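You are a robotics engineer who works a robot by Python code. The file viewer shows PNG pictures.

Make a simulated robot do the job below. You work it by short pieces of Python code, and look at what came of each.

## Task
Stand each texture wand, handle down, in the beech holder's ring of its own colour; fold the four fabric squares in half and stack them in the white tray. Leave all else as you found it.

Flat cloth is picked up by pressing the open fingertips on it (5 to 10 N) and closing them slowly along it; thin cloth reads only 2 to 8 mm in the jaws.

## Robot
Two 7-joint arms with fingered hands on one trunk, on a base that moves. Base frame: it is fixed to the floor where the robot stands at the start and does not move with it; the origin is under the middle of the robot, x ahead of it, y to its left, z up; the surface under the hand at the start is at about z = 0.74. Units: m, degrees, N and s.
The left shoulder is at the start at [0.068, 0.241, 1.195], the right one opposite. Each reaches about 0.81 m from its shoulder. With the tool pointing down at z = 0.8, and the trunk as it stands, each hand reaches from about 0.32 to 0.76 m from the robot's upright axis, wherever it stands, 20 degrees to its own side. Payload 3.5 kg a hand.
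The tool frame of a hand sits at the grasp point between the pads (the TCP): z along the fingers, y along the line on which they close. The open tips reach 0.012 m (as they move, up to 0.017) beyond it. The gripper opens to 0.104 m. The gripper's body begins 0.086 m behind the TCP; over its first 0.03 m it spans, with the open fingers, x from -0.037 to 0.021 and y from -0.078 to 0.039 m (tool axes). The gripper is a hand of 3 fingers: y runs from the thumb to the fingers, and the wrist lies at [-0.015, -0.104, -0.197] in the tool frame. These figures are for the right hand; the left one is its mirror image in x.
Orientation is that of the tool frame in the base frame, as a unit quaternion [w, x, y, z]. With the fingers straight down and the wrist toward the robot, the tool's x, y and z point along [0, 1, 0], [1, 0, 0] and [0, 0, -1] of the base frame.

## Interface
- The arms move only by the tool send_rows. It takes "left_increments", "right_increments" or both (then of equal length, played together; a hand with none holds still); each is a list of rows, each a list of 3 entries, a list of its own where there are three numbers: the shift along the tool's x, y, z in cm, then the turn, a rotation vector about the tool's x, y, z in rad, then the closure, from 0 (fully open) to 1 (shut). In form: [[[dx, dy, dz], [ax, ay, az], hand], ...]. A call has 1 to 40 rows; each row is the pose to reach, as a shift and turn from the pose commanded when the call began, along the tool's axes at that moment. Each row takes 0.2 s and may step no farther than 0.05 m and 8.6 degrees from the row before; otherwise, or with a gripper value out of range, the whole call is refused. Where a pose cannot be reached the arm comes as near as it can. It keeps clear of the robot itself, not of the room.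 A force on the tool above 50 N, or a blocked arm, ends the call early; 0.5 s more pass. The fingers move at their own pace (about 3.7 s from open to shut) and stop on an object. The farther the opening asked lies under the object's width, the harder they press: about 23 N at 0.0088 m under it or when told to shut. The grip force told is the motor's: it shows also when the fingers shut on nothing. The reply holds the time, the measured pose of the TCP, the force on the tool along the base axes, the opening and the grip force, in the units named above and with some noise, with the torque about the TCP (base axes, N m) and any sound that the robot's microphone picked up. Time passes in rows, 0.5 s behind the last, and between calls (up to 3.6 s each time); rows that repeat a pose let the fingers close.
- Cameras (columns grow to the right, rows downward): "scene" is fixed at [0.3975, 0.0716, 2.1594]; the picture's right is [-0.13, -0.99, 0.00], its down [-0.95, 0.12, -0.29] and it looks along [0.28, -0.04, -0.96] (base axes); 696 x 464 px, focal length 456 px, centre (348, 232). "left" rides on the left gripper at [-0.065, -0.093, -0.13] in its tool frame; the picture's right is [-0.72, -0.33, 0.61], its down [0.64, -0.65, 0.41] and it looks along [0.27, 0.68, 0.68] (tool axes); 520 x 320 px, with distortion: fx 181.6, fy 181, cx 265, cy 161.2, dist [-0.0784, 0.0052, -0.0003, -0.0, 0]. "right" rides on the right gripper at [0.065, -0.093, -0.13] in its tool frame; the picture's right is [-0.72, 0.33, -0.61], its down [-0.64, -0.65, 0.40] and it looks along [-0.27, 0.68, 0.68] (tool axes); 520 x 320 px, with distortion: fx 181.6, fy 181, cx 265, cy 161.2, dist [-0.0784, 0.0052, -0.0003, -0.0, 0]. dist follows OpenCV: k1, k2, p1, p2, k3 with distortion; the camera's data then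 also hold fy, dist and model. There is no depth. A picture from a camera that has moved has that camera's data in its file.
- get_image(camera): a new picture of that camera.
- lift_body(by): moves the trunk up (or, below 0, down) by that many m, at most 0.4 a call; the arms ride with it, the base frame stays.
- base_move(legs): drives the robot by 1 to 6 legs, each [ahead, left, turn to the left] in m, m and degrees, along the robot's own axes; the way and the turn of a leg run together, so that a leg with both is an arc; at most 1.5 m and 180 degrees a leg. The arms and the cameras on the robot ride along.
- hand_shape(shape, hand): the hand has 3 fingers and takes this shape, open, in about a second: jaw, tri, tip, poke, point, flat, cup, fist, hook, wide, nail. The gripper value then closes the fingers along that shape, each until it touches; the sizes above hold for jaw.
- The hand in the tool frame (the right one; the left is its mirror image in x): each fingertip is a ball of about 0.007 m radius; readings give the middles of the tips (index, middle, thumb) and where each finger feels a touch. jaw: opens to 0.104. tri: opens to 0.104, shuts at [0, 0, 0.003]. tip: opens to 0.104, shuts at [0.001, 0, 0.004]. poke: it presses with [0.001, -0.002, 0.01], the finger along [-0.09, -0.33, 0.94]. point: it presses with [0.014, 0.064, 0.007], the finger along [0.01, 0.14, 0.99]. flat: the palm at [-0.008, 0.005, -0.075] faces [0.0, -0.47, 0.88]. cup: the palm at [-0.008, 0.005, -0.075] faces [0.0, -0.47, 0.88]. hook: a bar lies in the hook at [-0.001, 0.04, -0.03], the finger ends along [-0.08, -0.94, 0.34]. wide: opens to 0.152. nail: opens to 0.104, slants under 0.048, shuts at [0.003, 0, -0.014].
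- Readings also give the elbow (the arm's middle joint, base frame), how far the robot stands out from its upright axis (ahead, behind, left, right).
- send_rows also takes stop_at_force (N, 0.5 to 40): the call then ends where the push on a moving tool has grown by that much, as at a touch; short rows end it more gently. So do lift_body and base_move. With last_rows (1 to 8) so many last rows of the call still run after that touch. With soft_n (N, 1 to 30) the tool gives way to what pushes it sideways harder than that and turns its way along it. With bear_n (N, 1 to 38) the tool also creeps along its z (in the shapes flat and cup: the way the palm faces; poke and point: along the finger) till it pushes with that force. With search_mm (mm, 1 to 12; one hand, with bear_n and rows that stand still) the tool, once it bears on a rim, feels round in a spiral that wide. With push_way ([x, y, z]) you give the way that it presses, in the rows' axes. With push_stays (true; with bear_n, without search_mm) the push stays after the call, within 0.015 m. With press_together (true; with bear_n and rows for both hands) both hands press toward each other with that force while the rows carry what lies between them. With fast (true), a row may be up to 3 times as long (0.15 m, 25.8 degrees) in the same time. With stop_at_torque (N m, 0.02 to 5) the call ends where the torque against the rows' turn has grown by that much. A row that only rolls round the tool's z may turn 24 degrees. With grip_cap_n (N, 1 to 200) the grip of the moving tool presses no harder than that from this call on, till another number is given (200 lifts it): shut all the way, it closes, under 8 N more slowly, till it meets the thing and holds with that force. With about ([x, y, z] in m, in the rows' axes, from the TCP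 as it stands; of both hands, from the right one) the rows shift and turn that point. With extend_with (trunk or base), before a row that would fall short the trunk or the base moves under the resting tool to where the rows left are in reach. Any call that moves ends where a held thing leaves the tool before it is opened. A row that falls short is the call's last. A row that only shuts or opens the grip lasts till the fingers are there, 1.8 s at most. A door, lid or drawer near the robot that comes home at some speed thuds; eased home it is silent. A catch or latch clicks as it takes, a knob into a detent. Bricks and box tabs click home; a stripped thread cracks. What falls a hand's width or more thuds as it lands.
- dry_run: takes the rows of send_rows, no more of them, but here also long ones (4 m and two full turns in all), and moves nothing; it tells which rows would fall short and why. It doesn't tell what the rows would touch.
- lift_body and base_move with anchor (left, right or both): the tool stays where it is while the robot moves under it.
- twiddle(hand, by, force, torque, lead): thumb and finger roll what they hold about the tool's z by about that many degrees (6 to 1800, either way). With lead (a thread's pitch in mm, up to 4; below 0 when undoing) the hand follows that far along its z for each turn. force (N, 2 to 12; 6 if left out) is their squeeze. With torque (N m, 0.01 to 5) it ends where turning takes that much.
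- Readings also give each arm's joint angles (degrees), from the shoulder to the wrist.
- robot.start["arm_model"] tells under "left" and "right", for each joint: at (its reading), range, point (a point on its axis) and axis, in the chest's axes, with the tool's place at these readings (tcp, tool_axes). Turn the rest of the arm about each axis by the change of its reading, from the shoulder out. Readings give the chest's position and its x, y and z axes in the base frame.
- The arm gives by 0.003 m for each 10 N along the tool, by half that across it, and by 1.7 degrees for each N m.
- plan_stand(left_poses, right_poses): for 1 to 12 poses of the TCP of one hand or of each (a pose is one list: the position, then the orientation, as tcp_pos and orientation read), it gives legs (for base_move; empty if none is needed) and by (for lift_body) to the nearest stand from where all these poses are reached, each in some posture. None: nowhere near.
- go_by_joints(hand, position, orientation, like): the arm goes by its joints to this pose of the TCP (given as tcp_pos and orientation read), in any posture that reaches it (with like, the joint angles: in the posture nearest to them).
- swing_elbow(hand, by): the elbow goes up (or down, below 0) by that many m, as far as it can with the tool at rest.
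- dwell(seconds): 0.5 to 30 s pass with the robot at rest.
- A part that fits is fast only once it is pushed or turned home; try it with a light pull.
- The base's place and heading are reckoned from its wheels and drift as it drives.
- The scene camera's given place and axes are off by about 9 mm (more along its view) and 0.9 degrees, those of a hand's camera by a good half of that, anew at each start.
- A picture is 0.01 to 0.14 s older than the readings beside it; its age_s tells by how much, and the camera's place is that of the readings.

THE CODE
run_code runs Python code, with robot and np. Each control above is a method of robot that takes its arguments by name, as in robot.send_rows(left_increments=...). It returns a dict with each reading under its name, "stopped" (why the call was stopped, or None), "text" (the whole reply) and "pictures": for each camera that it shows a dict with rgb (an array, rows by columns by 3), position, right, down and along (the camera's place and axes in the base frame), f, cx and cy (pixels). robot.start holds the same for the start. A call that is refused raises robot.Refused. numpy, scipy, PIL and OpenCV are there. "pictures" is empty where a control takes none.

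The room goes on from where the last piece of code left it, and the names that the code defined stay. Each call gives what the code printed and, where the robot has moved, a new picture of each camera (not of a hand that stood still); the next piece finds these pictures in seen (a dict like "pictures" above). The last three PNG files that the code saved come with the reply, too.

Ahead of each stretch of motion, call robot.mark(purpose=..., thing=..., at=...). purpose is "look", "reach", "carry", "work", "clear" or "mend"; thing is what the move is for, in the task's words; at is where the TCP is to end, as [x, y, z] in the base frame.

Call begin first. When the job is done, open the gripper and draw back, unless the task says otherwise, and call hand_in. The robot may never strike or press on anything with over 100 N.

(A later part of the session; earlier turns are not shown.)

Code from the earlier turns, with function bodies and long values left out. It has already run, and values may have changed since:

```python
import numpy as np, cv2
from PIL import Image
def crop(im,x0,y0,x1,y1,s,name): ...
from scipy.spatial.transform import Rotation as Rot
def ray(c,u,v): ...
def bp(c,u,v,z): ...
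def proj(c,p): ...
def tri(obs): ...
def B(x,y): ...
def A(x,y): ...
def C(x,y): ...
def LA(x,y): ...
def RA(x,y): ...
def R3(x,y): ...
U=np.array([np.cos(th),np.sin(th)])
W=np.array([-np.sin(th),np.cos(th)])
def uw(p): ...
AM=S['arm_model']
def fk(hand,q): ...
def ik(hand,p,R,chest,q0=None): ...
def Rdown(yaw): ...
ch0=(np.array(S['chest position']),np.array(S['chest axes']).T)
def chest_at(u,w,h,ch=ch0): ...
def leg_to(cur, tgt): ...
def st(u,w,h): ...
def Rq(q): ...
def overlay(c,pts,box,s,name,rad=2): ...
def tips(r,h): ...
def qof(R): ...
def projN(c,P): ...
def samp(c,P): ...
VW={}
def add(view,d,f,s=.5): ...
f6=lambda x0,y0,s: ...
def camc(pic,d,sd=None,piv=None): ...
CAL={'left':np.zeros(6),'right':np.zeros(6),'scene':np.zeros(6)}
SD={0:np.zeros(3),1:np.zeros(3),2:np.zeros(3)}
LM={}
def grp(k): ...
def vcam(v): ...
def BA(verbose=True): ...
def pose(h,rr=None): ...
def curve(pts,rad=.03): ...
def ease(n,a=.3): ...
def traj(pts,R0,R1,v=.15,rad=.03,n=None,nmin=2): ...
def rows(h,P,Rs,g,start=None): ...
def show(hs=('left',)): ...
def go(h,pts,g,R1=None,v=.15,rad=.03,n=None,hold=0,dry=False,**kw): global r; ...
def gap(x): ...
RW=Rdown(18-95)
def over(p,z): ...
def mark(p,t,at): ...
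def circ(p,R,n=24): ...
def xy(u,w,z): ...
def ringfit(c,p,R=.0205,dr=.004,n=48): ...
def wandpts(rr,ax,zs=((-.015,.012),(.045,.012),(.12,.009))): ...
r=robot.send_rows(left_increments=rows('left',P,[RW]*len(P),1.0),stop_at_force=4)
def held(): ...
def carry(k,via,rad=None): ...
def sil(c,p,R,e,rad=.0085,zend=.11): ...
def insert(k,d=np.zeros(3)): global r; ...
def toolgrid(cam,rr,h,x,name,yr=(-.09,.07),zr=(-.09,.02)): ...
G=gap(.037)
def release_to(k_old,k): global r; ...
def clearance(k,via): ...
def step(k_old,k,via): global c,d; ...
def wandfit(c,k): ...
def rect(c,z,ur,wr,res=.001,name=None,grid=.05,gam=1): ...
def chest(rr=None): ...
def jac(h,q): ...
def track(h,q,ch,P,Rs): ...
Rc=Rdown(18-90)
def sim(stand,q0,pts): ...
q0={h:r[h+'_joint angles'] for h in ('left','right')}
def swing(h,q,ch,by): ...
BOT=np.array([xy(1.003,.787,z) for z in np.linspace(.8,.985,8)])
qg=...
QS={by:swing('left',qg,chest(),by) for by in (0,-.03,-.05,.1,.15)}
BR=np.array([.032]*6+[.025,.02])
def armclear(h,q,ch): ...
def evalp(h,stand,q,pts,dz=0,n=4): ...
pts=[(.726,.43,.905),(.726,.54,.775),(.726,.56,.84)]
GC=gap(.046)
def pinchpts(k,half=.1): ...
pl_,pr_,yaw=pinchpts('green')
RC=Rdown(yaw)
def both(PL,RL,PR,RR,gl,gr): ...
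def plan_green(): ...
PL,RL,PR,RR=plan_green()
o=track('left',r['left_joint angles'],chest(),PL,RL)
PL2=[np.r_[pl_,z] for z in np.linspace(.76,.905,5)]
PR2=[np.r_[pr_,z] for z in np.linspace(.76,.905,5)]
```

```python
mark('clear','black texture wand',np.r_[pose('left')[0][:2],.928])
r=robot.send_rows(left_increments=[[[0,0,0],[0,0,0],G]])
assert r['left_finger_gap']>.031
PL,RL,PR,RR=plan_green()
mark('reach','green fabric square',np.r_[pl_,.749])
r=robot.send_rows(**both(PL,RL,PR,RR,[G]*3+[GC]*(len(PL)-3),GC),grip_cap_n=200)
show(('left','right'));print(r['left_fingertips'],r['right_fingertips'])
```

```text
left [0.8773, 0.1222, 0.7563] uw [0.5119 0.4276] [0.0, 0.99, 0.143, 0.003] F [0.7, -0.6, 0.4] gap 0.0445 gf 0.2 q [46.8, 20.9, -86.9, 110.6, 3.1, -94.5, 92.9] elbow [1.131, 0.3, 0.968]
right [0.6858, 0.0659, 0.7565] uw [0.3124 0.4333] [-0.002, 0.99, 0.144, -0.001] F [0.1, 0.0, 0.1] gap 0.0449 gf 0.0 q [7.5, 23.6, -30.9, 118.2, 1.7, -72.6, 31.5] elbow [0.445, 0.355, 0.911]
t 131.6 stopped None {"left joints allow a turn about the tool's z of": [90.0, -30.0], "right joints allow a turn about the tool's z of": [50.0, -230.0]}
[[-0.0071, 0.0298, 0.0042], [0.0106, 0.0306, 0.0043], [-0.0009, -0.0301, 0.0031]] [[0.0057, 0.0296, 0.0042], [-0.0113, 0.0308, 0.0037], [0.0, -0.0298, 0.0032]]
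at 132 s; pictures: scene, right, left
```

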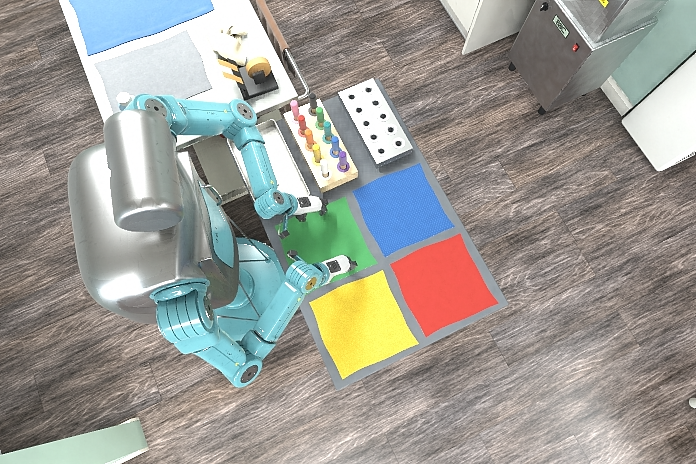

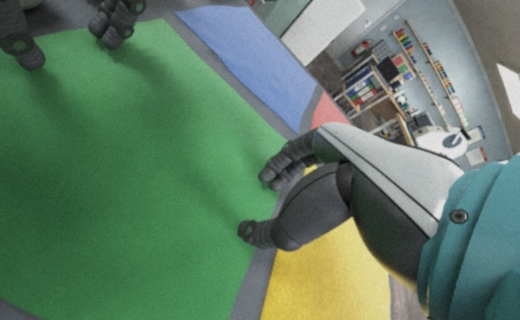

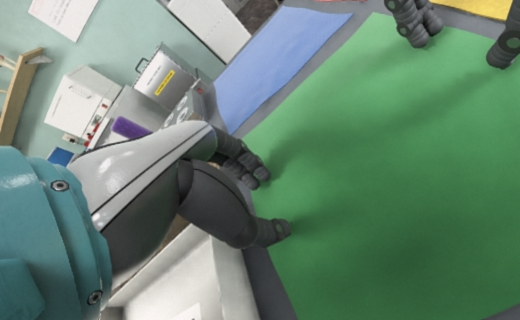

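```python
VW['gl']=dict(cam='left',pic=seen['left'],stand=2);VW['gr']=dict(cam='right',pic=seen['right'],stand=2)
Z=[0,0,0]
mark('work','green fabric square',np.r_[pl_,.749])
rw=[[Z,Z,GC]]*5
r=robot.send_rows(left_increments=rw,right_increments=rw,bear_n=7)
print(r['text'])
```

```text
time_s: 133.2
left_tcp_pos: [0.8774, 0.1222, 0.7524]
left_orientation: [0.003, 0.99, 0.144, 0.002]
left_contact_force: [0.9, -1.4, 7.5]
left_mean force: [0.89, -0.55, 5.29]
left_moment: [0.07, -0.04, -0.03]
left_finger_gap: 0.0463
left_gripper_force: 0.1
left_shape: jaw
left_fingertips: [[-0.0078, 0.0307, 0.0038], [0.0106, 0.0306, 0.0043], [-0.001, -0.0313, 0.003]]
left_joint angles: [46.3, 20.9, -87.1, 109.9, 2.3, -93.8, 93.1]
left_elbow: [1.13, 0.302, 0.966]
right_tcp_pos: [0.6861, 0.0654, 0.7514]
right_orientation: [0.001, 0.99, 0.144, 0.0]
right_contact_force: [-0.2, 0.9, 9.0]
right_mean force: [-0.03, 0.58, 5.2]
right_moment: [0.06, 0.08, -0.09]
right_finger_gap: 0.0461
right_gripper_force: 0.0
right_shape: jaw
right_fingertips: [[0.0057, 0.0296, 0.0042], [-0.0114, 0.0295, 0.0041], [0.0006, -0.0316, 0.0023]]
right_joint angles: [7.2, 23.4, -31.0, 117.1, 1.2, -71.2, 31.6]
right_elbow: [0.445, 0.357, 0.911]
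left joints allow a turn about the tool's z of: [90.0, -50.0]
right joints allow a turn about the tool's z of: [50.0, -230.0]
trunk travel left (down, up): [-0.29, 0.464]
robot x, y, heading: [0.7722, 0.5003, -81.0]
stands out: [0.48, 0.24, 0.38, 0.42]
chest position: [0.7811, 0.4529, 1.1963]
chest axes: [[0.1554, -0.9787, -0.1345], [0.9876, 0.1568, -0.0001], [0.0212, -0.1328, 0.9909]]
at 133 s; pictures: scene, right, left
```

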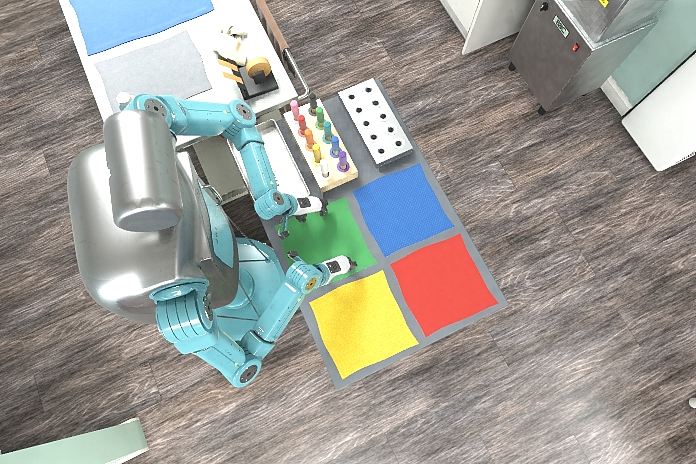

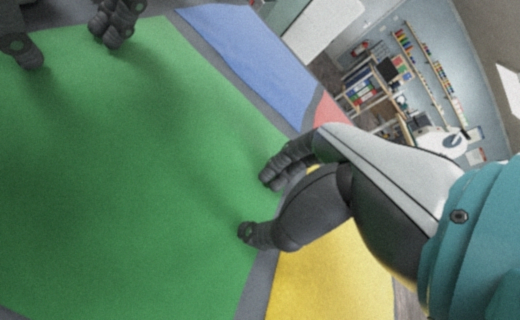

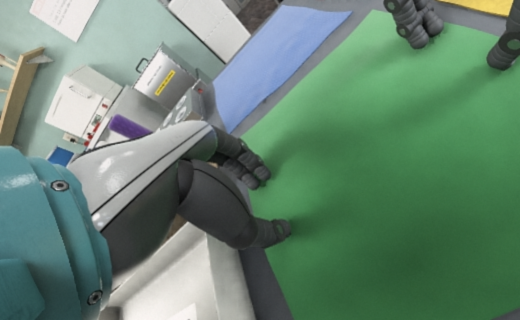

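```python
gs=[gap(x) for x in np.arange(.042,.003,-.004)]+[1.0,1.0]
rw=[[Z,Z,g] for g in gs]
r=robot.send_rows(left_increments=rw,right_increments=rw,bear_n=7)
show(('left','right'));print(r['left_fingertips'],r['right_fingertips'])
```

```text
left [0.8774, 0.1209, 0.7521] uw [0.5116 0.4264] [0.006, 0.99, 0.143, 0.002] F [0.1, -1.3, 3.4] gap 0.0119 gf 22.3 q [46.3, 20.9, -87.0, 109.8, 1.9, -93.7, 93.0] elbow [1.13, 0.302, 0.966]
right [0.6864, 0.066, 0.7501] uw [0.313  0.4332] [0.003, 0.989, 0.145, 0.0] F [1.7, -0.5, 1.7] gap 0.0106 gf 18.6 q [6.9, 23.4, -31.0, 117.2, 0.9, -70.7, 31.6] elbow [0.445, 0.358, 0.91]
t 137.9 stopped stopped in row 9 (right hand): the held thing left the tool; the commanded pose is now the measured one {'left_mean force': [0.9, -1.73, 6.56], 'right_mean force': [1.06, -1.99, 6.57], "left joints allow a turn about the tool's z of": [90.0, -40.0], "right joints allow a turn about the tool's z of": [50.0, -230.0], 'stopped in row 9 (right hand)': 'the held thing left the tool; the commanded pose is now the measured one'}
[[-0.0047, 0.0095, 0.0032], [0.0115, 0.013, 0.0033], [-0.0024, -0.0033, 0.0002]] [[0.0046, 0.0077, 0.0019], [-0.011, 0.0101, 0.0034], [0.0011, -0.0036, -0.0002]]
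at 138 s; pictures: scene, right, left
```

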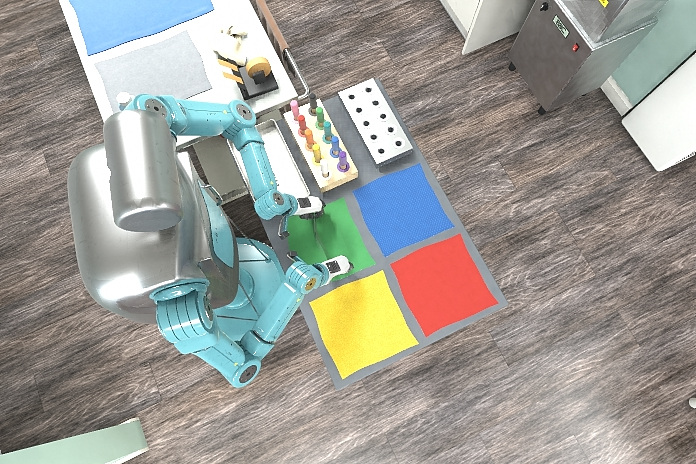

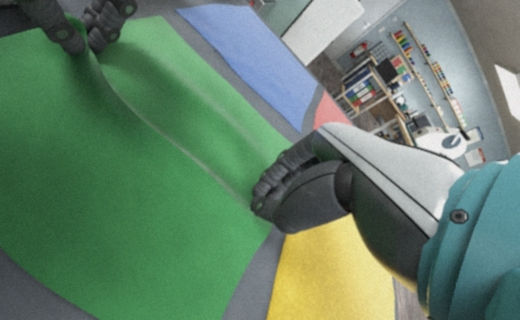

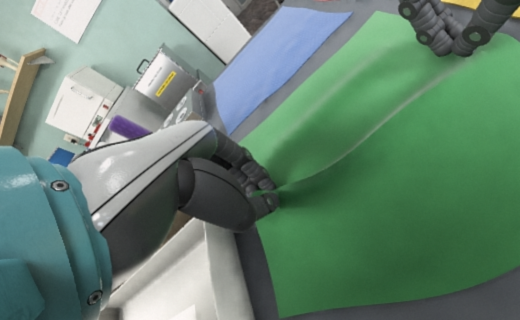

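```python
print(r['text'])
def gcrop(im,x0,y0,x1,y1,s,name,g=.65):
    crop((255*(im/255.)**g).astype(np.uint8),x0,y0,x1,y1,s,name)
a=np.hstack([seen['left']['rgb'][0:90,370:520],seen['right']['rgb'][0:90,20:170]])
gcrop(a,0,0,300,90,5,'a.png')
a=np.hstack([seen['left']['rgb'][130:260,200:340],seen['right']['rgb'][130:260,200:340]])
gcrop(a,0,0,280,130,5,'b.png')
a=rect(camc(seen['left'],CAL['left']),.739,(.25,.58),(.27,.6),.0006,grid=.02,gam=.7);b=rect(camc(seen['right'],CAL['right']),.739,(.25,.58),(.27,.6),.0006,grid=.02,gam=.7)
Image.fromarray(np.hstack([a,b])).save('c.png')
```

```text
time_s: 137.9
left_tcp_pos: [0.8774, 0.1209, 0.7521]
left_orientation: [0.006, 0.99, 0.143, 0.002]
left_contact_force: [0.1, -1.3, 3.4]
left_mean force: [0.9, -1.73, 6.56]
left_moment: [0.09, 0.07, -0.07]
left_finger_gap: 0.0119
left_gripper_force: 22.3
left_shape: jaw
left_fingertips: [[-0.0047, 0.0095, 0.0032], [0.0115, 0.013, 0.0033], [-0.0024, -0.0033, 0.0002]]
left_joint angles: [46.3, 20.9, -87.0, 109.8, 1.9, -93.7, 93.0]
left_elbow: [1.13, 0.302, 0.966]
right_tcp_pos: [0.6864, 0.066, 0.7501]
right_orientation: [0.003, 0.989, 0.145, 0.0]
right_contact_force: [1.7, -0.5, 1.7]
right_mean force: [1.06, -1.99, 6.57]
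right_moment: [-0.02, 0.05, -0.03]
right_finger_gap: 0.0106
right_gripper_force: 18.6
right_shape: jaw
right_fingertips: [[0.0046, 0.0077, 0.0019], [-0.011, 0.0101, 0.0034], [0.0011, -0.0036, -0.0002]]
right_joint angles: [6.9, 23.4, -31.0, 117.2, 0.9, -70.7, 31.6]
right_elbow: [0.445, 0.358, 0.91]
left joints allow a turn about the tool's z of: [90.0, -40.0]
right joints allow a turn about the tool's z of: [50.0, -230.0]
trunk travel left (down, up): [-0.29, 0.464]
robot x, y, heading: [0.7722, 0.5004, -81.0]
stands out: [0.47, 0.24, 0.38, 0.42]
chest position: [0.7811, 0.4524, 1.1961]
chest axes: [[0.1554, -0.9786, -0.1351], [0.9876, 0.1568, -0.0001], [0.0212, -0.1334, 0.9908]]
stopped in row 9 (right hand): the held thing left the tool; the commanded pose is now the measured one
at 138 s; pictures: a.png, b.png, c.png
```

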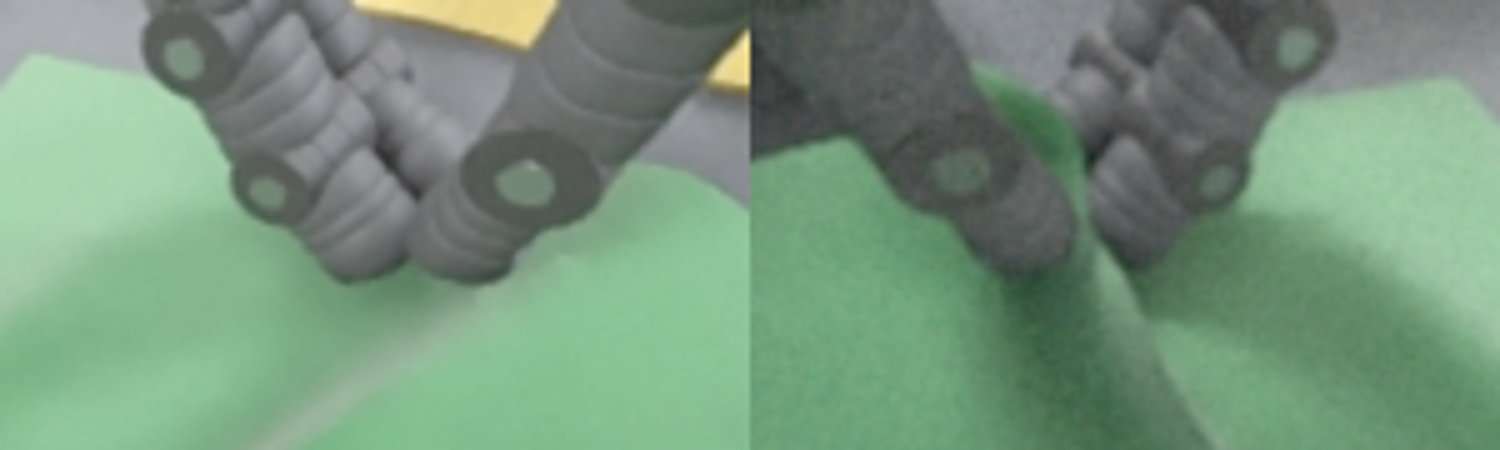

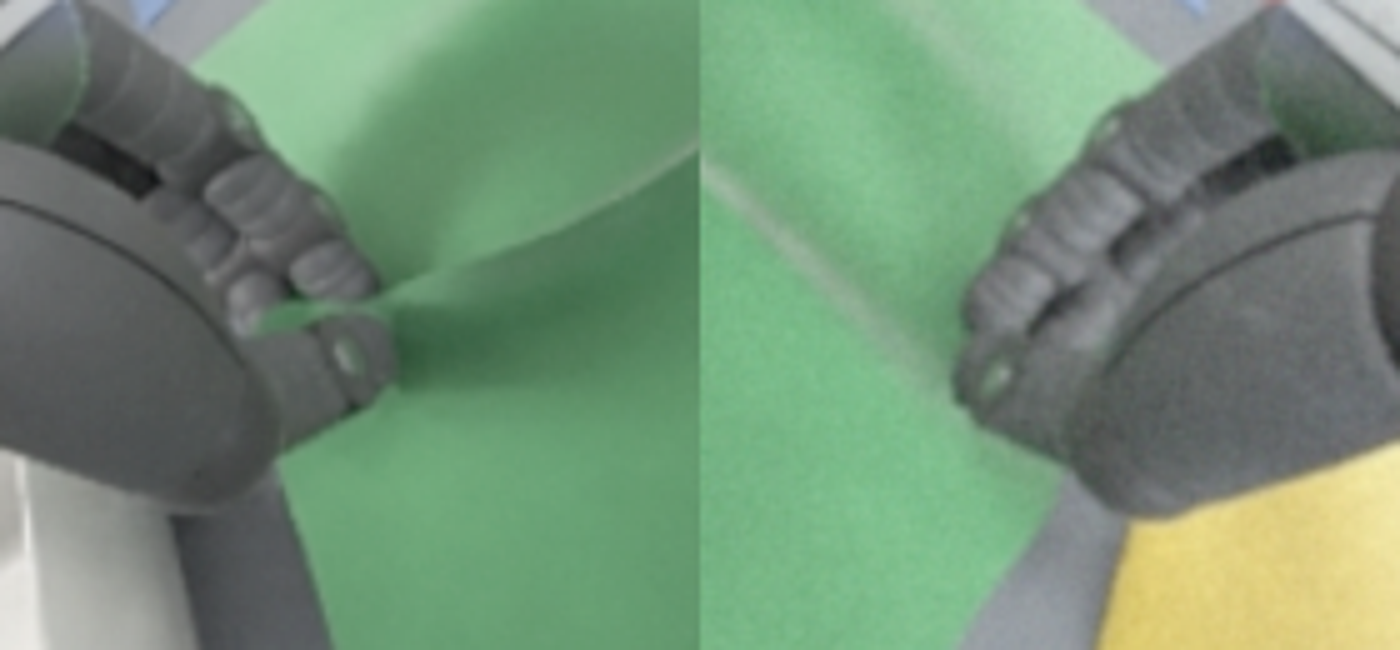

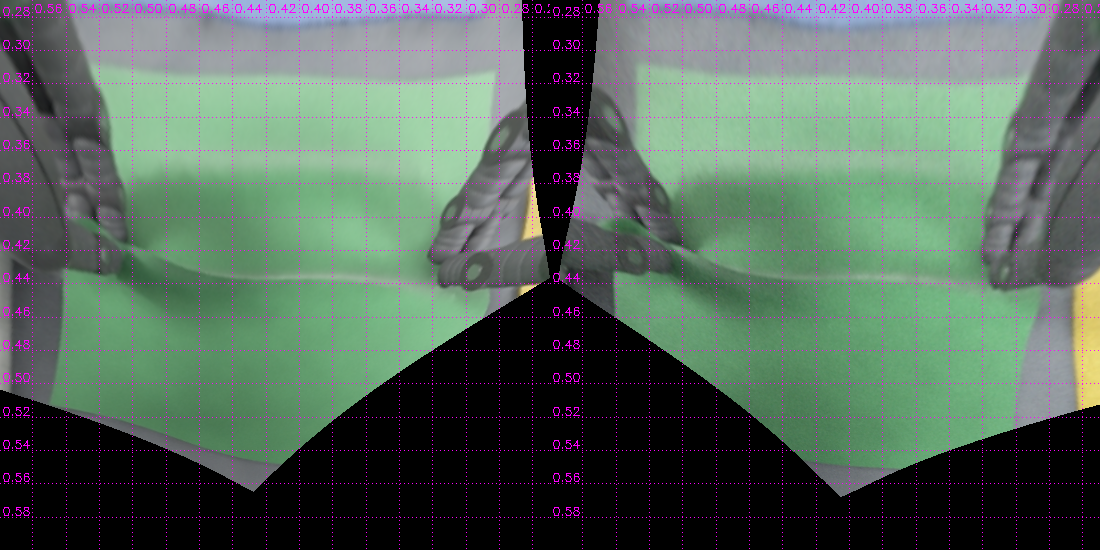

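```python
GC=gap(.072)
mark('mend','green fabric square',np.r_[pl_,.765])
n=10
zz=[.7525,.753,.755,.758,.761,.763,.764,.764,.764,.764]
PL=[np.r_[pl_,z] for z in zz];PR=[np.r_[pr_,z] for z in zz]
r=robot.send_rows(**both(PL,[RC]*n,PR,[RC]*n,GC,GC),grip_cap_n=10)
show(('left','right'));print(r['left_fingertips'],r['right_fingertips'])
def views(z,ur,wr,name='c.png',res=.0007,cams=('left','right','scene')):
    ims=[]
    for h in cams:
        pic=robot.get_image(camera=h)['pictures'][h]
        cc=camc(pic,CAL[h],None if h=='scene' else SD[CUR])
        ims.append(rect(cc,z,ur,wr,res,grid=.02,gam=.8))
    Image.fromarray(np.hstack(ims)).save(name)
CUR=2
views(.739,(.25,.58),(.27,.6))
```

```text
left [0.8779, 0.1235, 0.7623] uw [0.5129 0.4287] [0.0, 0.99, 0.143, -0.001] F [0.7, -0.3, 0.2] gap 0.0718 gf 0.1 q [46.5, 21.4, -86.0, 112.1, 3.1, -95.2, 92.4] elbow [1.133, 0.302, 0.968]
right [0.6861, 0.0652, 0.7636] uw [0.3124 0.4325] [0.003, 0.989, 0.145, 0.0] F [0.3, 0.5, -0.4] gap 0.0712 gf 0.1 q [7.6, 23.5, -30.6, 119.4, 1.7, -73.5, 31.2] elbow [0.445, 0.355, 0.911]
t 140.3 stopped None {'left_mean force': [0.72, -0.21, 0.09], 'right_mean force': [0.35, 0.31, -0.23], "left joints allow a turn about the tool's z of": [90.0, -30.0], "right joints allow a turn about the tool's z of": [50.0, -230.0]}
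[[-0.0054, 0.0433, 0.004], [0.0109, 0.0431, 0.0045], [-0.0007, -0.0439, 0.0031]] [[0.0066, 0.0433, 0.0039], [-0.0114, 0.0425, 0.0041], [-0.0005, -0.0442, 0.002]]
at 140 s; pictures: scene, right, left, c.png
```

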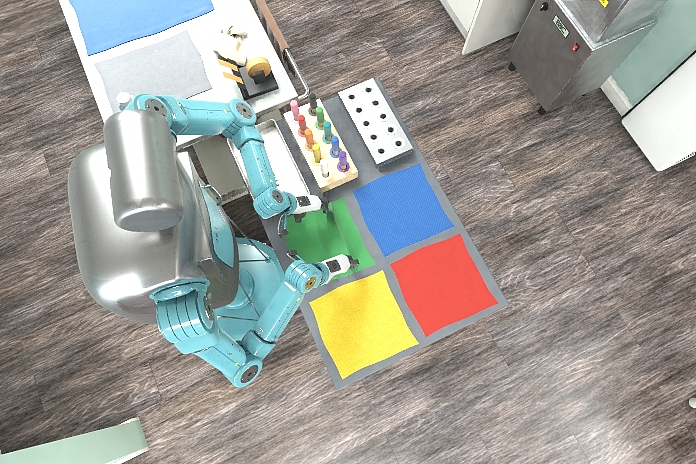

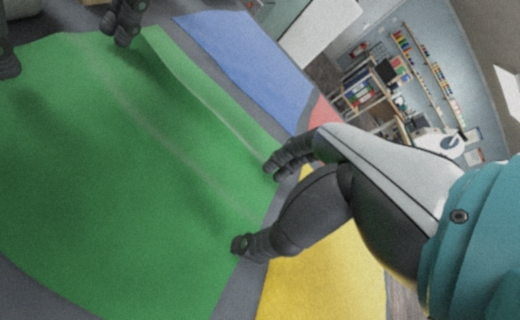

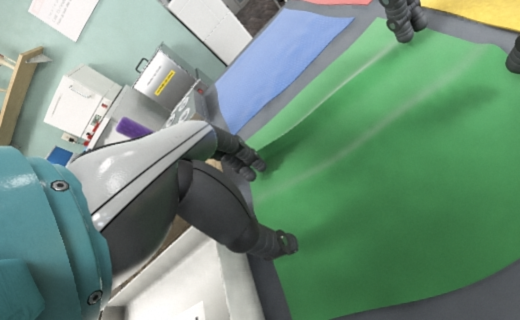

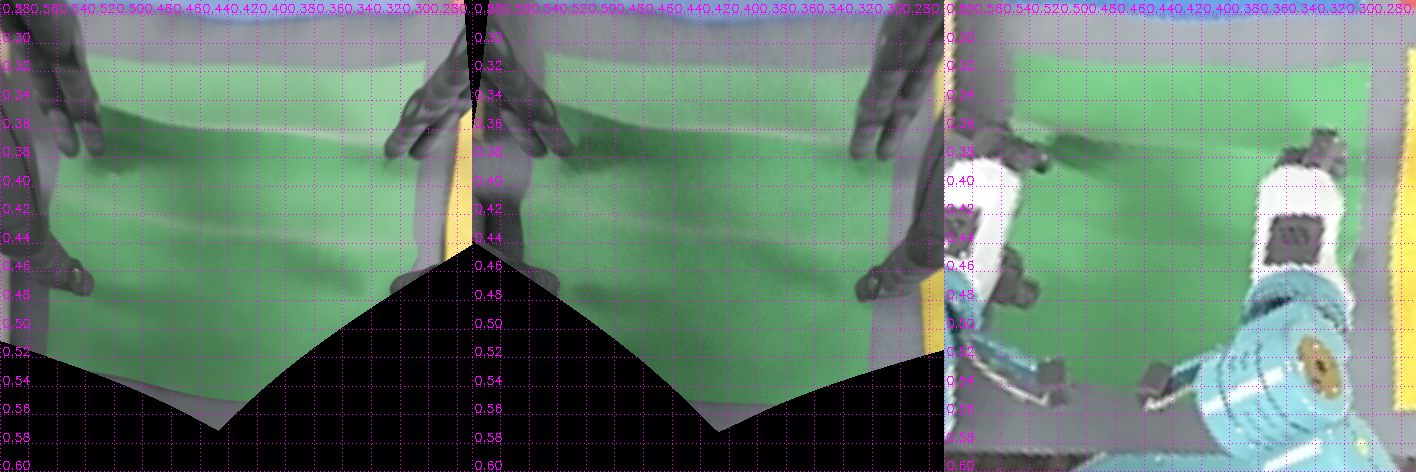

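```python
def uwz(u,w,z): return xy(u,w,z)
Ra=Rdown(18-96);Rb=Rdown(18-91.5)
a0,b0=xy(.53,.442,.756),xy(.338,.456,.756)
a1,b1=xy(.514,.470,.756),xy(.3215,.465,.756)
mark('mend','green fabric square',a1)
pL,RL0=pose('left');pR,RR0=pose('right')
PL,RL=traj([pL,a0+[0,0,.008],a0],RL0,Ra,n=4,rad=.006);PR,RR=traj([pR,b0+[0,0,.008],b0],RR0,Ra,n=4,rad=.006)
r=robot.send_rows(**both(PL,RL,PR,RR,GC,GC))
pL,_=pose('left');pR,_=pose('right')
PL,RL=traj([np.r_[a0[:2],pL[2]],np.r_[a1[:2],pL[2]]],Ra,Rb,n=6);PR,RR=traj([np.r_[b0[:2],pR[2]],np.r_[b1[:2],pR[2]]],Ra,Rb,n=6)
PL=[np.r_[a0[:2],pL[2]]]*3+PL;PR=[np.r_[b0[:2],pR[2]]]*3+PR;RL=[Ra]*3+RL;RR=[Ra]*3+RR
r=robot.send_rows(**both(PL,RL,PR,RR,GC,GC),bear_n=4)
show(('left','right'))
views(.739,(.25,.58),(.27,.6))
```

```text
left [0.8666, 0.1634, 0.7525] uw [0.5145 0.4701] [0.002, 0.99, 0.141, 0.003] F [1.8, -2.2, 3.0] gap 0.0712 gf 0.1 q [41.9, 20.6, -88.8, 115.1, -2.6, -99.1, 94.2] elbow [1.126, 0.32, 0.952]
right [0.6868, 0.099, 0.7515] uw [0.3236 0.4644] [0.0, 0.99, 0.139, 0.0] F [3.8, 0.7, 4.6] gap 0.0744 gf 8.6 q [1.8, 23.9, -32.1, 122.4, -3.1, -72.3, 34.0] elbow [0.439, 0.383, 0.91]
t 144.0 stopped None {"left joints allow a turn about the tool's z of": [100.0, -40.0], "right joints allow a turn about the tool's z of": [50.0, -250.0]}
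at 144 s; pictures: scene, right, left, c.png
```

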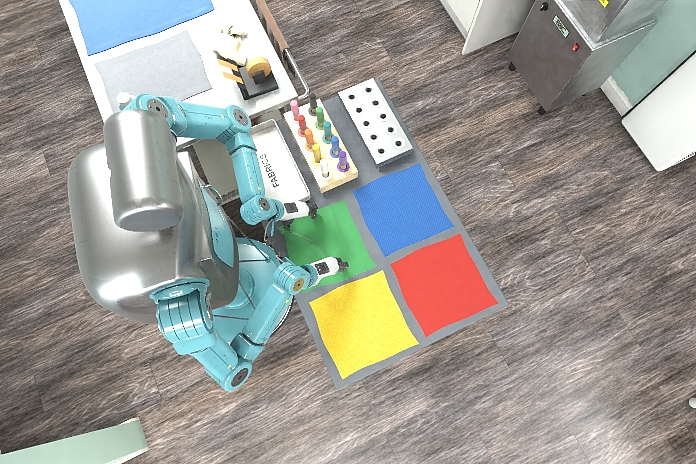

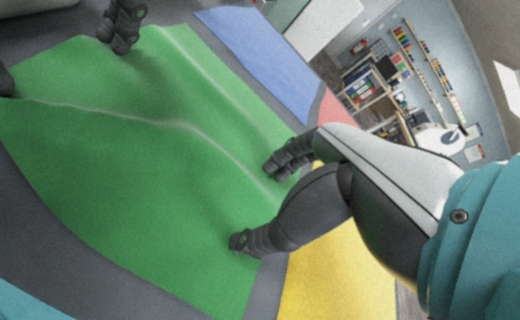

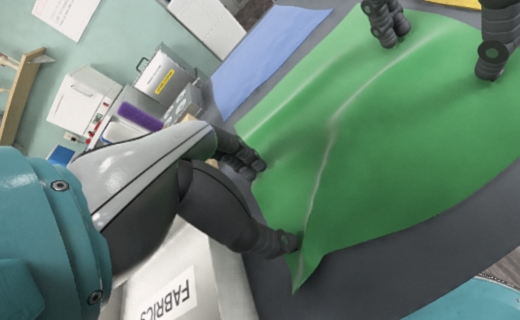

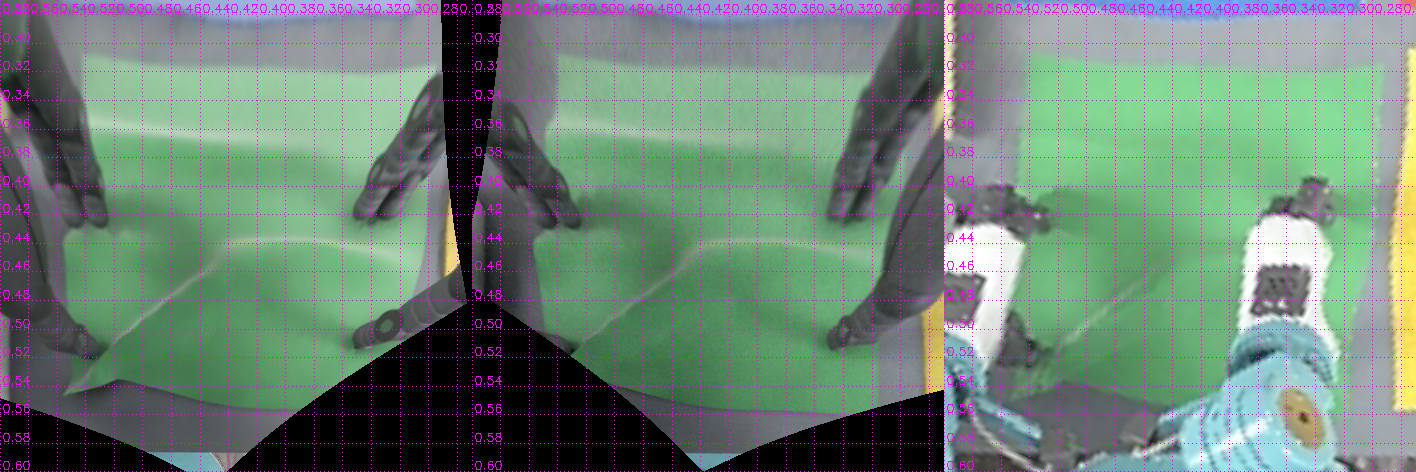

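```python
print(r['text'])
gcrop(seen['left']['rgb'],210,0,520,320,4,'a.png',.75)
gcrop(seen['right']['rgb'],0,0,320,320,4,'b.png',.75)
```

```text
time_s: 144.0
left_tcp_pos: [0.8666, 0.1634, 0.7525]
left_orientation: [0.002, 0.99, 0.141, 0.003]
left_contact_force: [1.8, -2.2, 3.0]
left_moment: [0.02, 0.09, -0.11]
left_finger_gap: 0.0712
left_gripper_force: 0.1
left_shape: jaw
left_fingertips: [[-0.0054, 0.0433, 0.004], [0.0109, 0.0431, 0.0045], [-0.0007, -0.0439, 0.0031]]
left_joint angles: [41.9, 20.6, -88.8, 115.1, -2.6, -99.1, 94.2]
left_elbow: [1.126, 0.32, 0.952]
right_tcp_pos: [0.6868, 0.099, 0.7515]
right_orientation: [0.0, 0.99, 0.139, 0.0]
right_contact_force: [3.8, 0.7, 4.6]
right_moment: [0.1, 0.12, -0.14]
right_finger_gap: 0.0744
right_gripper_force: 8.6
right_shape: jaw
right_fingertips: [[0.0057, 0.0422, 0.0039], [-0.0107, 0.0442, 0.0038], [0.0017, -0.0428, 0.0045]]
right_joint angles: [1.8, 23.9, -32.1, 122.4, -3.1, -72.3, 34.0]
right_elbow: [0.439, 0.383, 0.91]
left joints allow a turn about the tool's z of: [100.0, -40.0]
right joints allow a turn about the tool's z of: [50.0, -250.0]
trunk travel left (down, up): [-0.29, 0.464]
robot x, y, heading: [0.7722, 0.5003, -81.0]
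stands out: [0.46, 0.24, 0.37, 0.42]
chest position: [0.7814, 0.4523, 1.1962]
chest axes: [[0.1553, -0.9786, -0.1352], [0.9876, 0.1568, -0.0003], [0.0215, -0.1334, 0.9908]]
at 144 s; pictures: a.png, b.png
```

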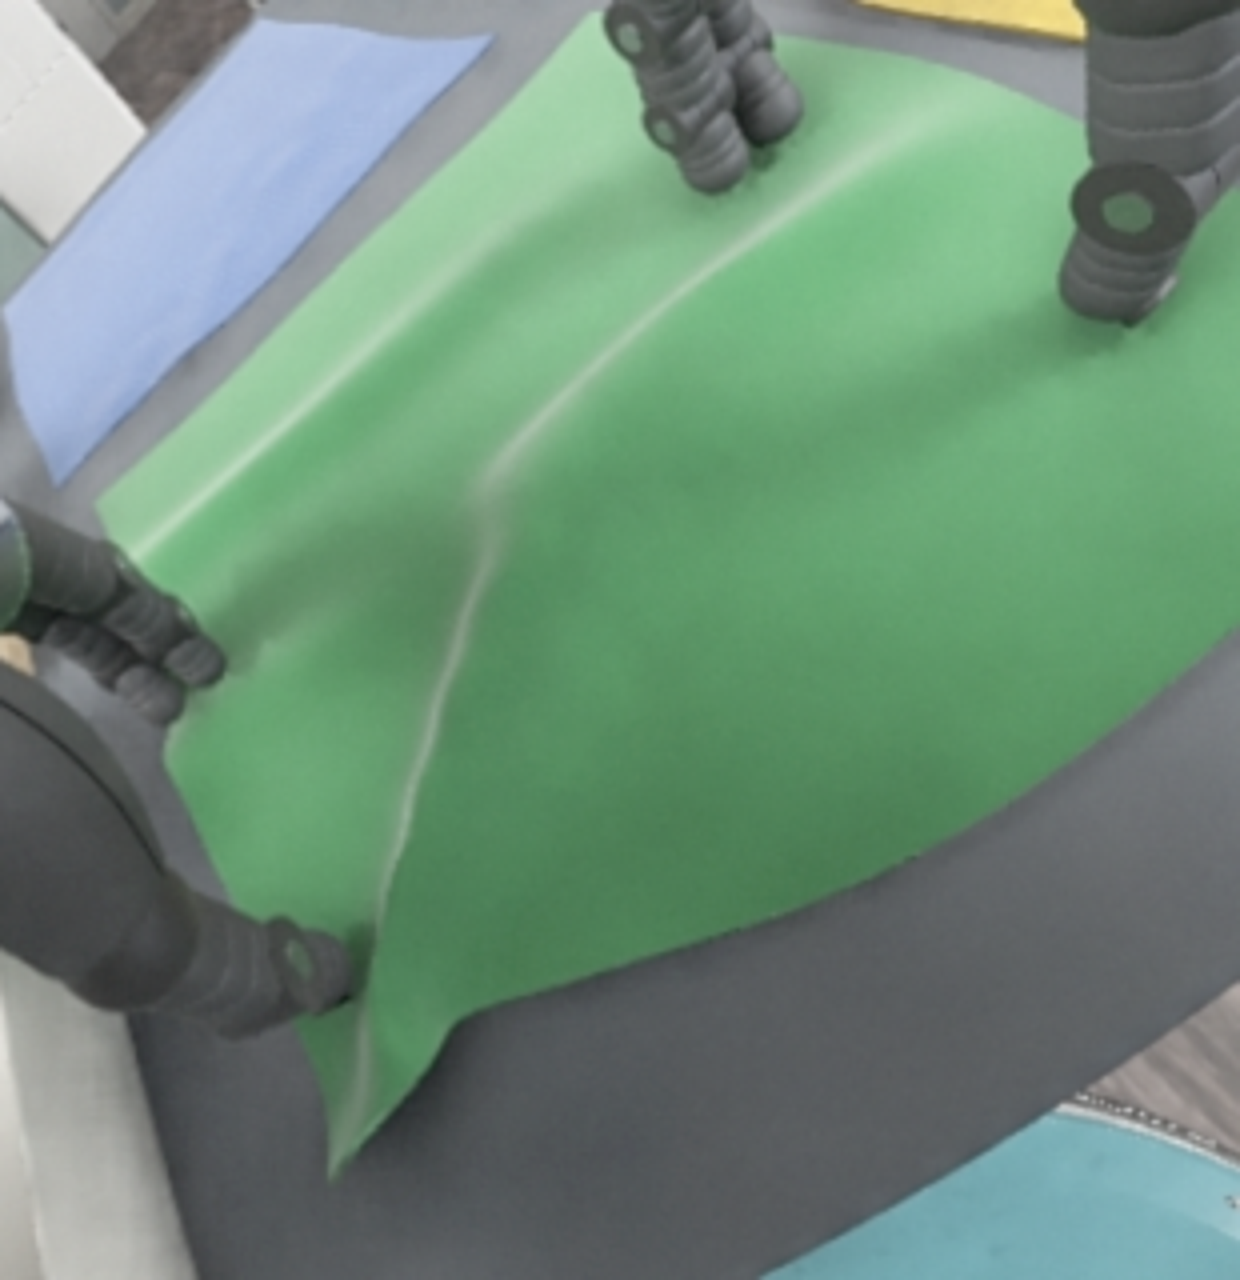

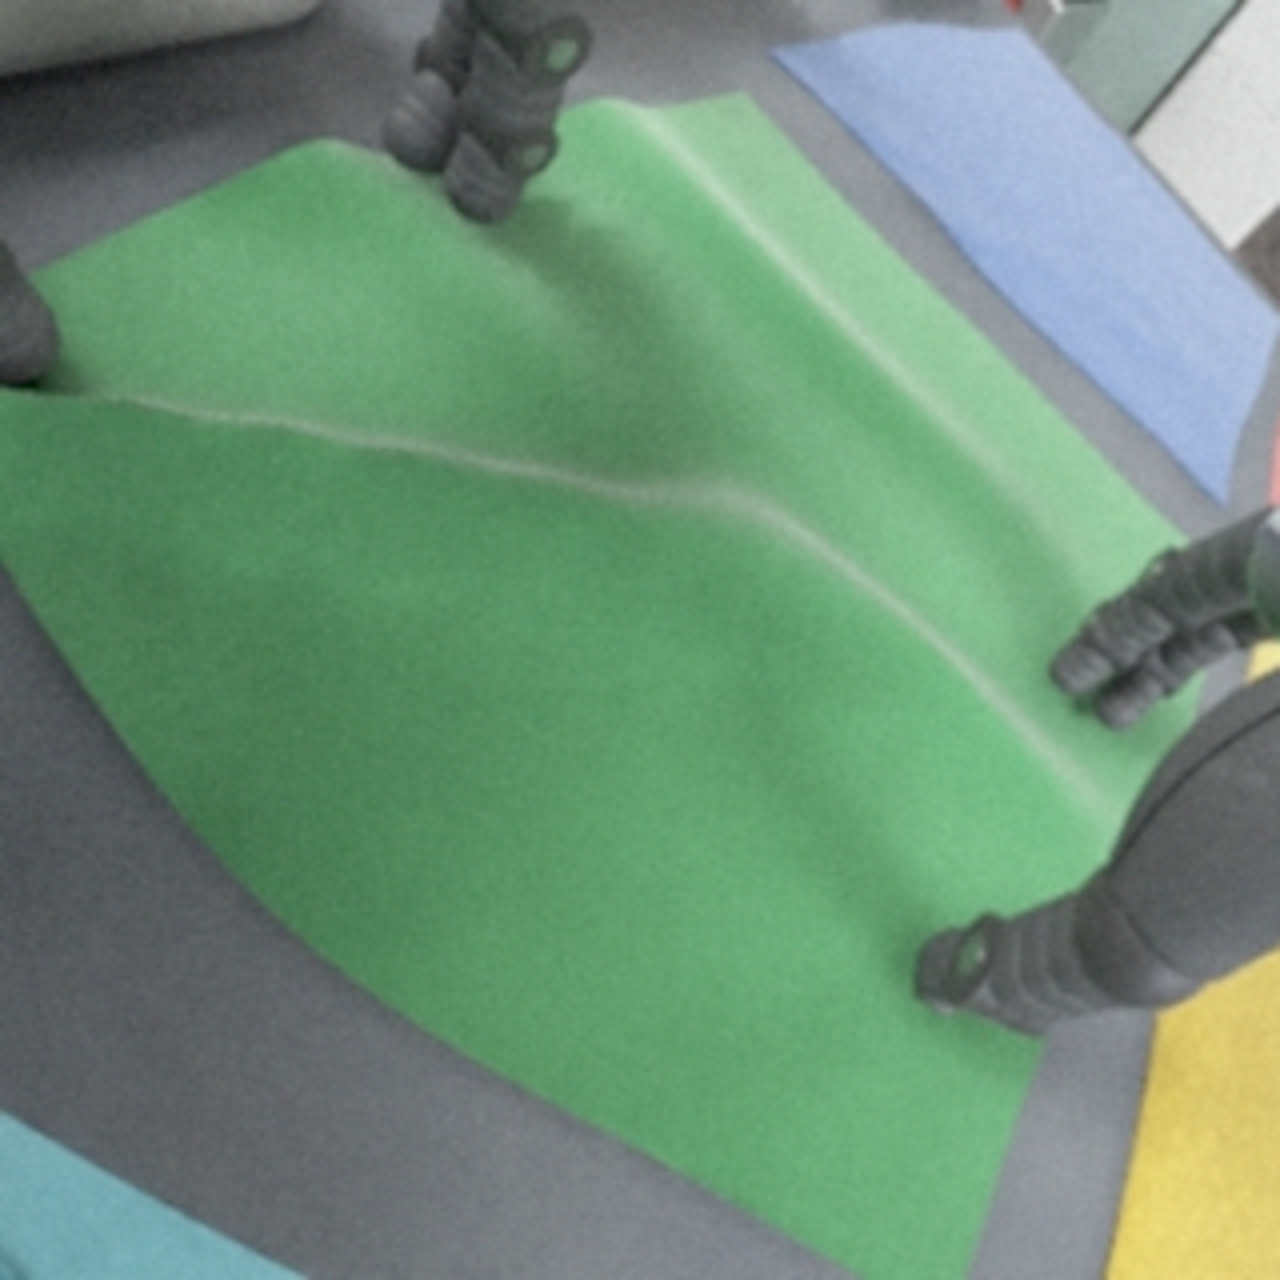

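```python
cL=camc(seen['left'],CAL['left']);cR=camc(seen['right'],CAL['right']);fl=f6(210,0,4);fr=f6(0,0,4)
for n,a,b in [('far-left corner',(97,500),(745,93)),('far hump edge',(132,562),(618,100)),('mid hump edge',(165,755),(330,142)),('centre',(490,480),(750,497))]:
    p,e=tri([(cL,*fl(*a)),(cR,*fr(*b))]);print(n,uw(p),round(p[2],4),e)
for z in (.739,.745,.75): print('corner',uw(bp(cL,*fl(332,1180),z)),'kink',uw(bp(cL,*fl(460,1020),z)))
def wrench(n=12):
    a={h:[] for h in ('left','right')}
    for i in range(n):
        x=robot.get_image(camera='scene')
        for h in a: a[h].append(x[h+'_contact_force']+x[h+'_moment'])
    return {h:np.mean(v,0) for h,v in a.items()},{h:np.std(v,0) for h,v in a.items()},x['time_s']
w1,s1,t=wrench(8);print(w1,s1,t)
```

```text
far-left corner [0.5223 0.3024] 0.736 [array([0., 0.]), array([ 0., -0.])]
far hump edge [0.509  0.3855] 0.7585 [array([-0.1, -0.1]), array([-0.1,  0.1])]
mid hump edge [0.5315 0.4416] 0.7436 [array([0.3, 0.2]), array([ 0.2, -0.5])]
centre [0.4201 0.4371] 0.7344 [array([-0.2, -0.1]), array([-0.1,  0.2])]
corner [0.5352 0.5469] kink [0.4973 0.5353]
corner [0.5316 0.5477] kink [0.4953 0.5366]
corner [0.5287 0.5484] kink [0.4936 0.5377]
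Traceback (most recent call last):
  File "code51", line 12, in <module>
    w1,s1,t=wrench(8);print(w1,s1,t)
            ~~~~~~^^^
  File "code51", line 10, in wrench
    for h in a: a[h].append(x[h+'_contact_force']+x[h+'_moment'])
                            ~^^^^^^^^^^^^^^^^^^^^
KeyError: 'left_contact_force'
at 144 s; pictures: none, as the robot has not moved
```

```python
def greenness(I,k):
    R_,G_,B_=I[...,0],I[...,1],I[...,2];s=R_+G_+B_+20
    return {'green':(G_-(R_+B_)/2)/s,'blue':(B_-(R_+G_)/2)/s,'red':(R_-(G_+B_)/2)/s,'yellow':((R_+G_)/2-B_)/s}[k]
def edge(c,k,a,b,z=.738,half=.015,step=.002):
    a=np.array(a[:2]);b=np.array(b[:2]);L=np.linalg.norm(b-a);e=(b-a)/L;n=np.array([-e[1],e[0]]);out=[]
    ts=np.arange(-half,half,.0002)
    for s in np.arange(.004,L-.003,step):
        P=np.c_[a+e*s+ts[:,None]*n,np.full(len(ts),z)];uv=projN(c,P);H_,W_=c['rgb'].shape[:2]
        if (uv<1).any() or (uv[:,0]>W_-2).any() or (uv[:,1]>H_-2).any(): continue
        g=greenness(samp(c,P),k);lo,hi=g[:15].mean(),g[-15:].mean()
        if abs(hi-lo)<.08: continue
        f=np.clip((g-lo)/(hi-lo),0,1);out.append((s,ts[-1]-f.sum()*.0002))
    return np.array(out)
im=np.full((900,1100,3),255,np.uint8);row=0
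for v,k,i,j in [('gl','green',0,1),('gr','green',2,3),('gr','green',1,2),('ar','green',1,2),('dl','yellow',0,1),('dl','yellow',3,0),('sr','yellow',1,2),('dr','yellow',2,3),('b','blue',0,1)]:
    o=edge(vcam(v),k,LM[k+str(i)],LM[k+str(j)]);row+=1
    cv2.putText(im,f'{v} {k}{i}{j}',(2,row*90-30),0,.5,(0,0,0),1)
    for s,t in o: cv2.circle(im,(int(50+s*4000),int(row*90-t*10000)),2,(200,0,0),-1)
for s in np.arange(0,.26,.05): im[:,int(50+s*4000)]=(180,180,255)
Image.fromarray(im).save('a.png')
g=greenness(seen['left']['rgb'].astype(float),'green');I=seen['left']['rgb'].astype(float).sum(2)
from scipy.ndimage import gaussian_filter,gaussian_laplace
t=rect(cL,.74,(.27,.56),(.28,.58),.0004,grid=0).astype(float).sum(2);t2=np.log(t+30);t2=gaussian_filter(t2,3)-gaussian_filter(t2,14)
Image.fromarray(np.clip(128+t2*2500,0,255).astype(np.uint8)).save('b.png')
```

```text
at 144 s; pictures: a.png, b.png
```

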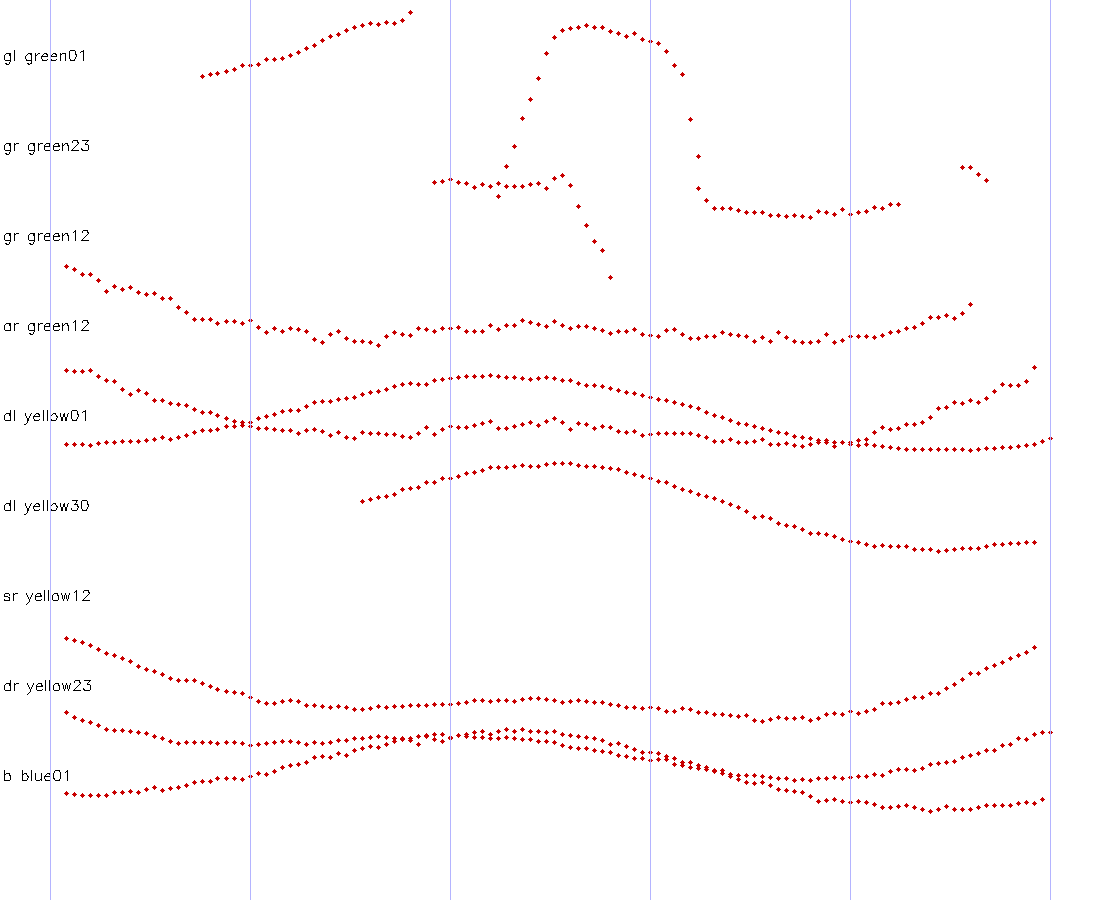

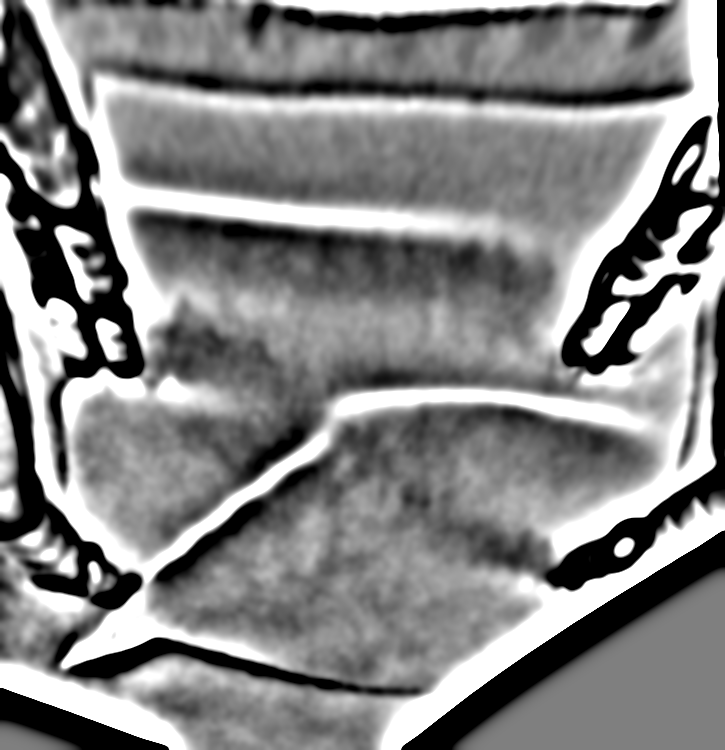

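```python
def Rp(yaw,pitch=0):  # pitch>0: finger side lower (hand leans away from the robot)
    return Rdown(yaw)@Rot.from_euler('x',pitch,degrees=True).as_matrix()
print((Rp(-72,1)@[0,.06,0])[2])
RC=Rp(18-92.5,1.0)
pl_=xy(.499,.425,0)[:2];pr_=xy(.309,.4335,0)[:2]
mark('mend','green fabric square',np.r_[pl_,.752])
pL,RL0=pose('left');pR,RR0=pose('right')
PL,RL=traj([pL,np.r_[pL[:2],.778],np.r_[pl_,.778],np.r_[pl_,.758]],RL0,RC,n=9,rad=.014)
PR,RR=traj([pR,np.r_[pR[:2],.778],np.r_[pr_,.778],np.r_[pr_,.758]],RR0,RC,n=9,rad=.014)
g=[GC]+[0]*9
r=robot.send_rows(**both(PL+PL[-1:],RL+RL[-1:],PR+PR[-1:],RR+RR[-1:],g,g))
show(('left','right'));r0=r
print(r['left_moment'],r['right_moment'],r['left_fingertips'],r['right_fingertips'])
```

```text
-0.0010471443862370108
left [0.8656, 0.1157, 0.7565] uw [0.4988 0.4251] [-0.007, 0.991, 0.136, -0.005] F [0.4, -1.0, 0.7] gap 0.102 gf 0.0 q [45.5, 19.1, -84.1, 108.7, 3.4, -93.4, 90.0] elbow [1.121, 0.301, 0.962]
right [0.6803, 0.0653, 0.7554] uw [0.307  0.4344] [-0.008, 0.99, 0.14, -0.003] F [0.2, 0.0, -0.2] gap 0.1008 gf 0.0 q [7.4, 23.5, -29.9, 118.1, 2.4, -73.4, 30.9] elbow [0.444, 0.355, 0.911]
t 146.1 stopped None {"left joints allow a turn about the tool's z of": [80.0, -40.0], "right joints allow a turn about the tool's z of": [60.0, -230.0]}
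[0.19, 0.05, -0.02] [0.02, 0.01, -0.01] [[-0.0052, 0.0593, 0.0037], [0.011, 0.0588, 0.0038], [0.0004, -0.0597, 0.0011]] [[0.0063, 0.057, 0.0029], [-0.0111, 0.0593, 0.0042], [-0.0006, -0.0597, 0.0016]]
at 146 s; pictures: scene, right, left
```

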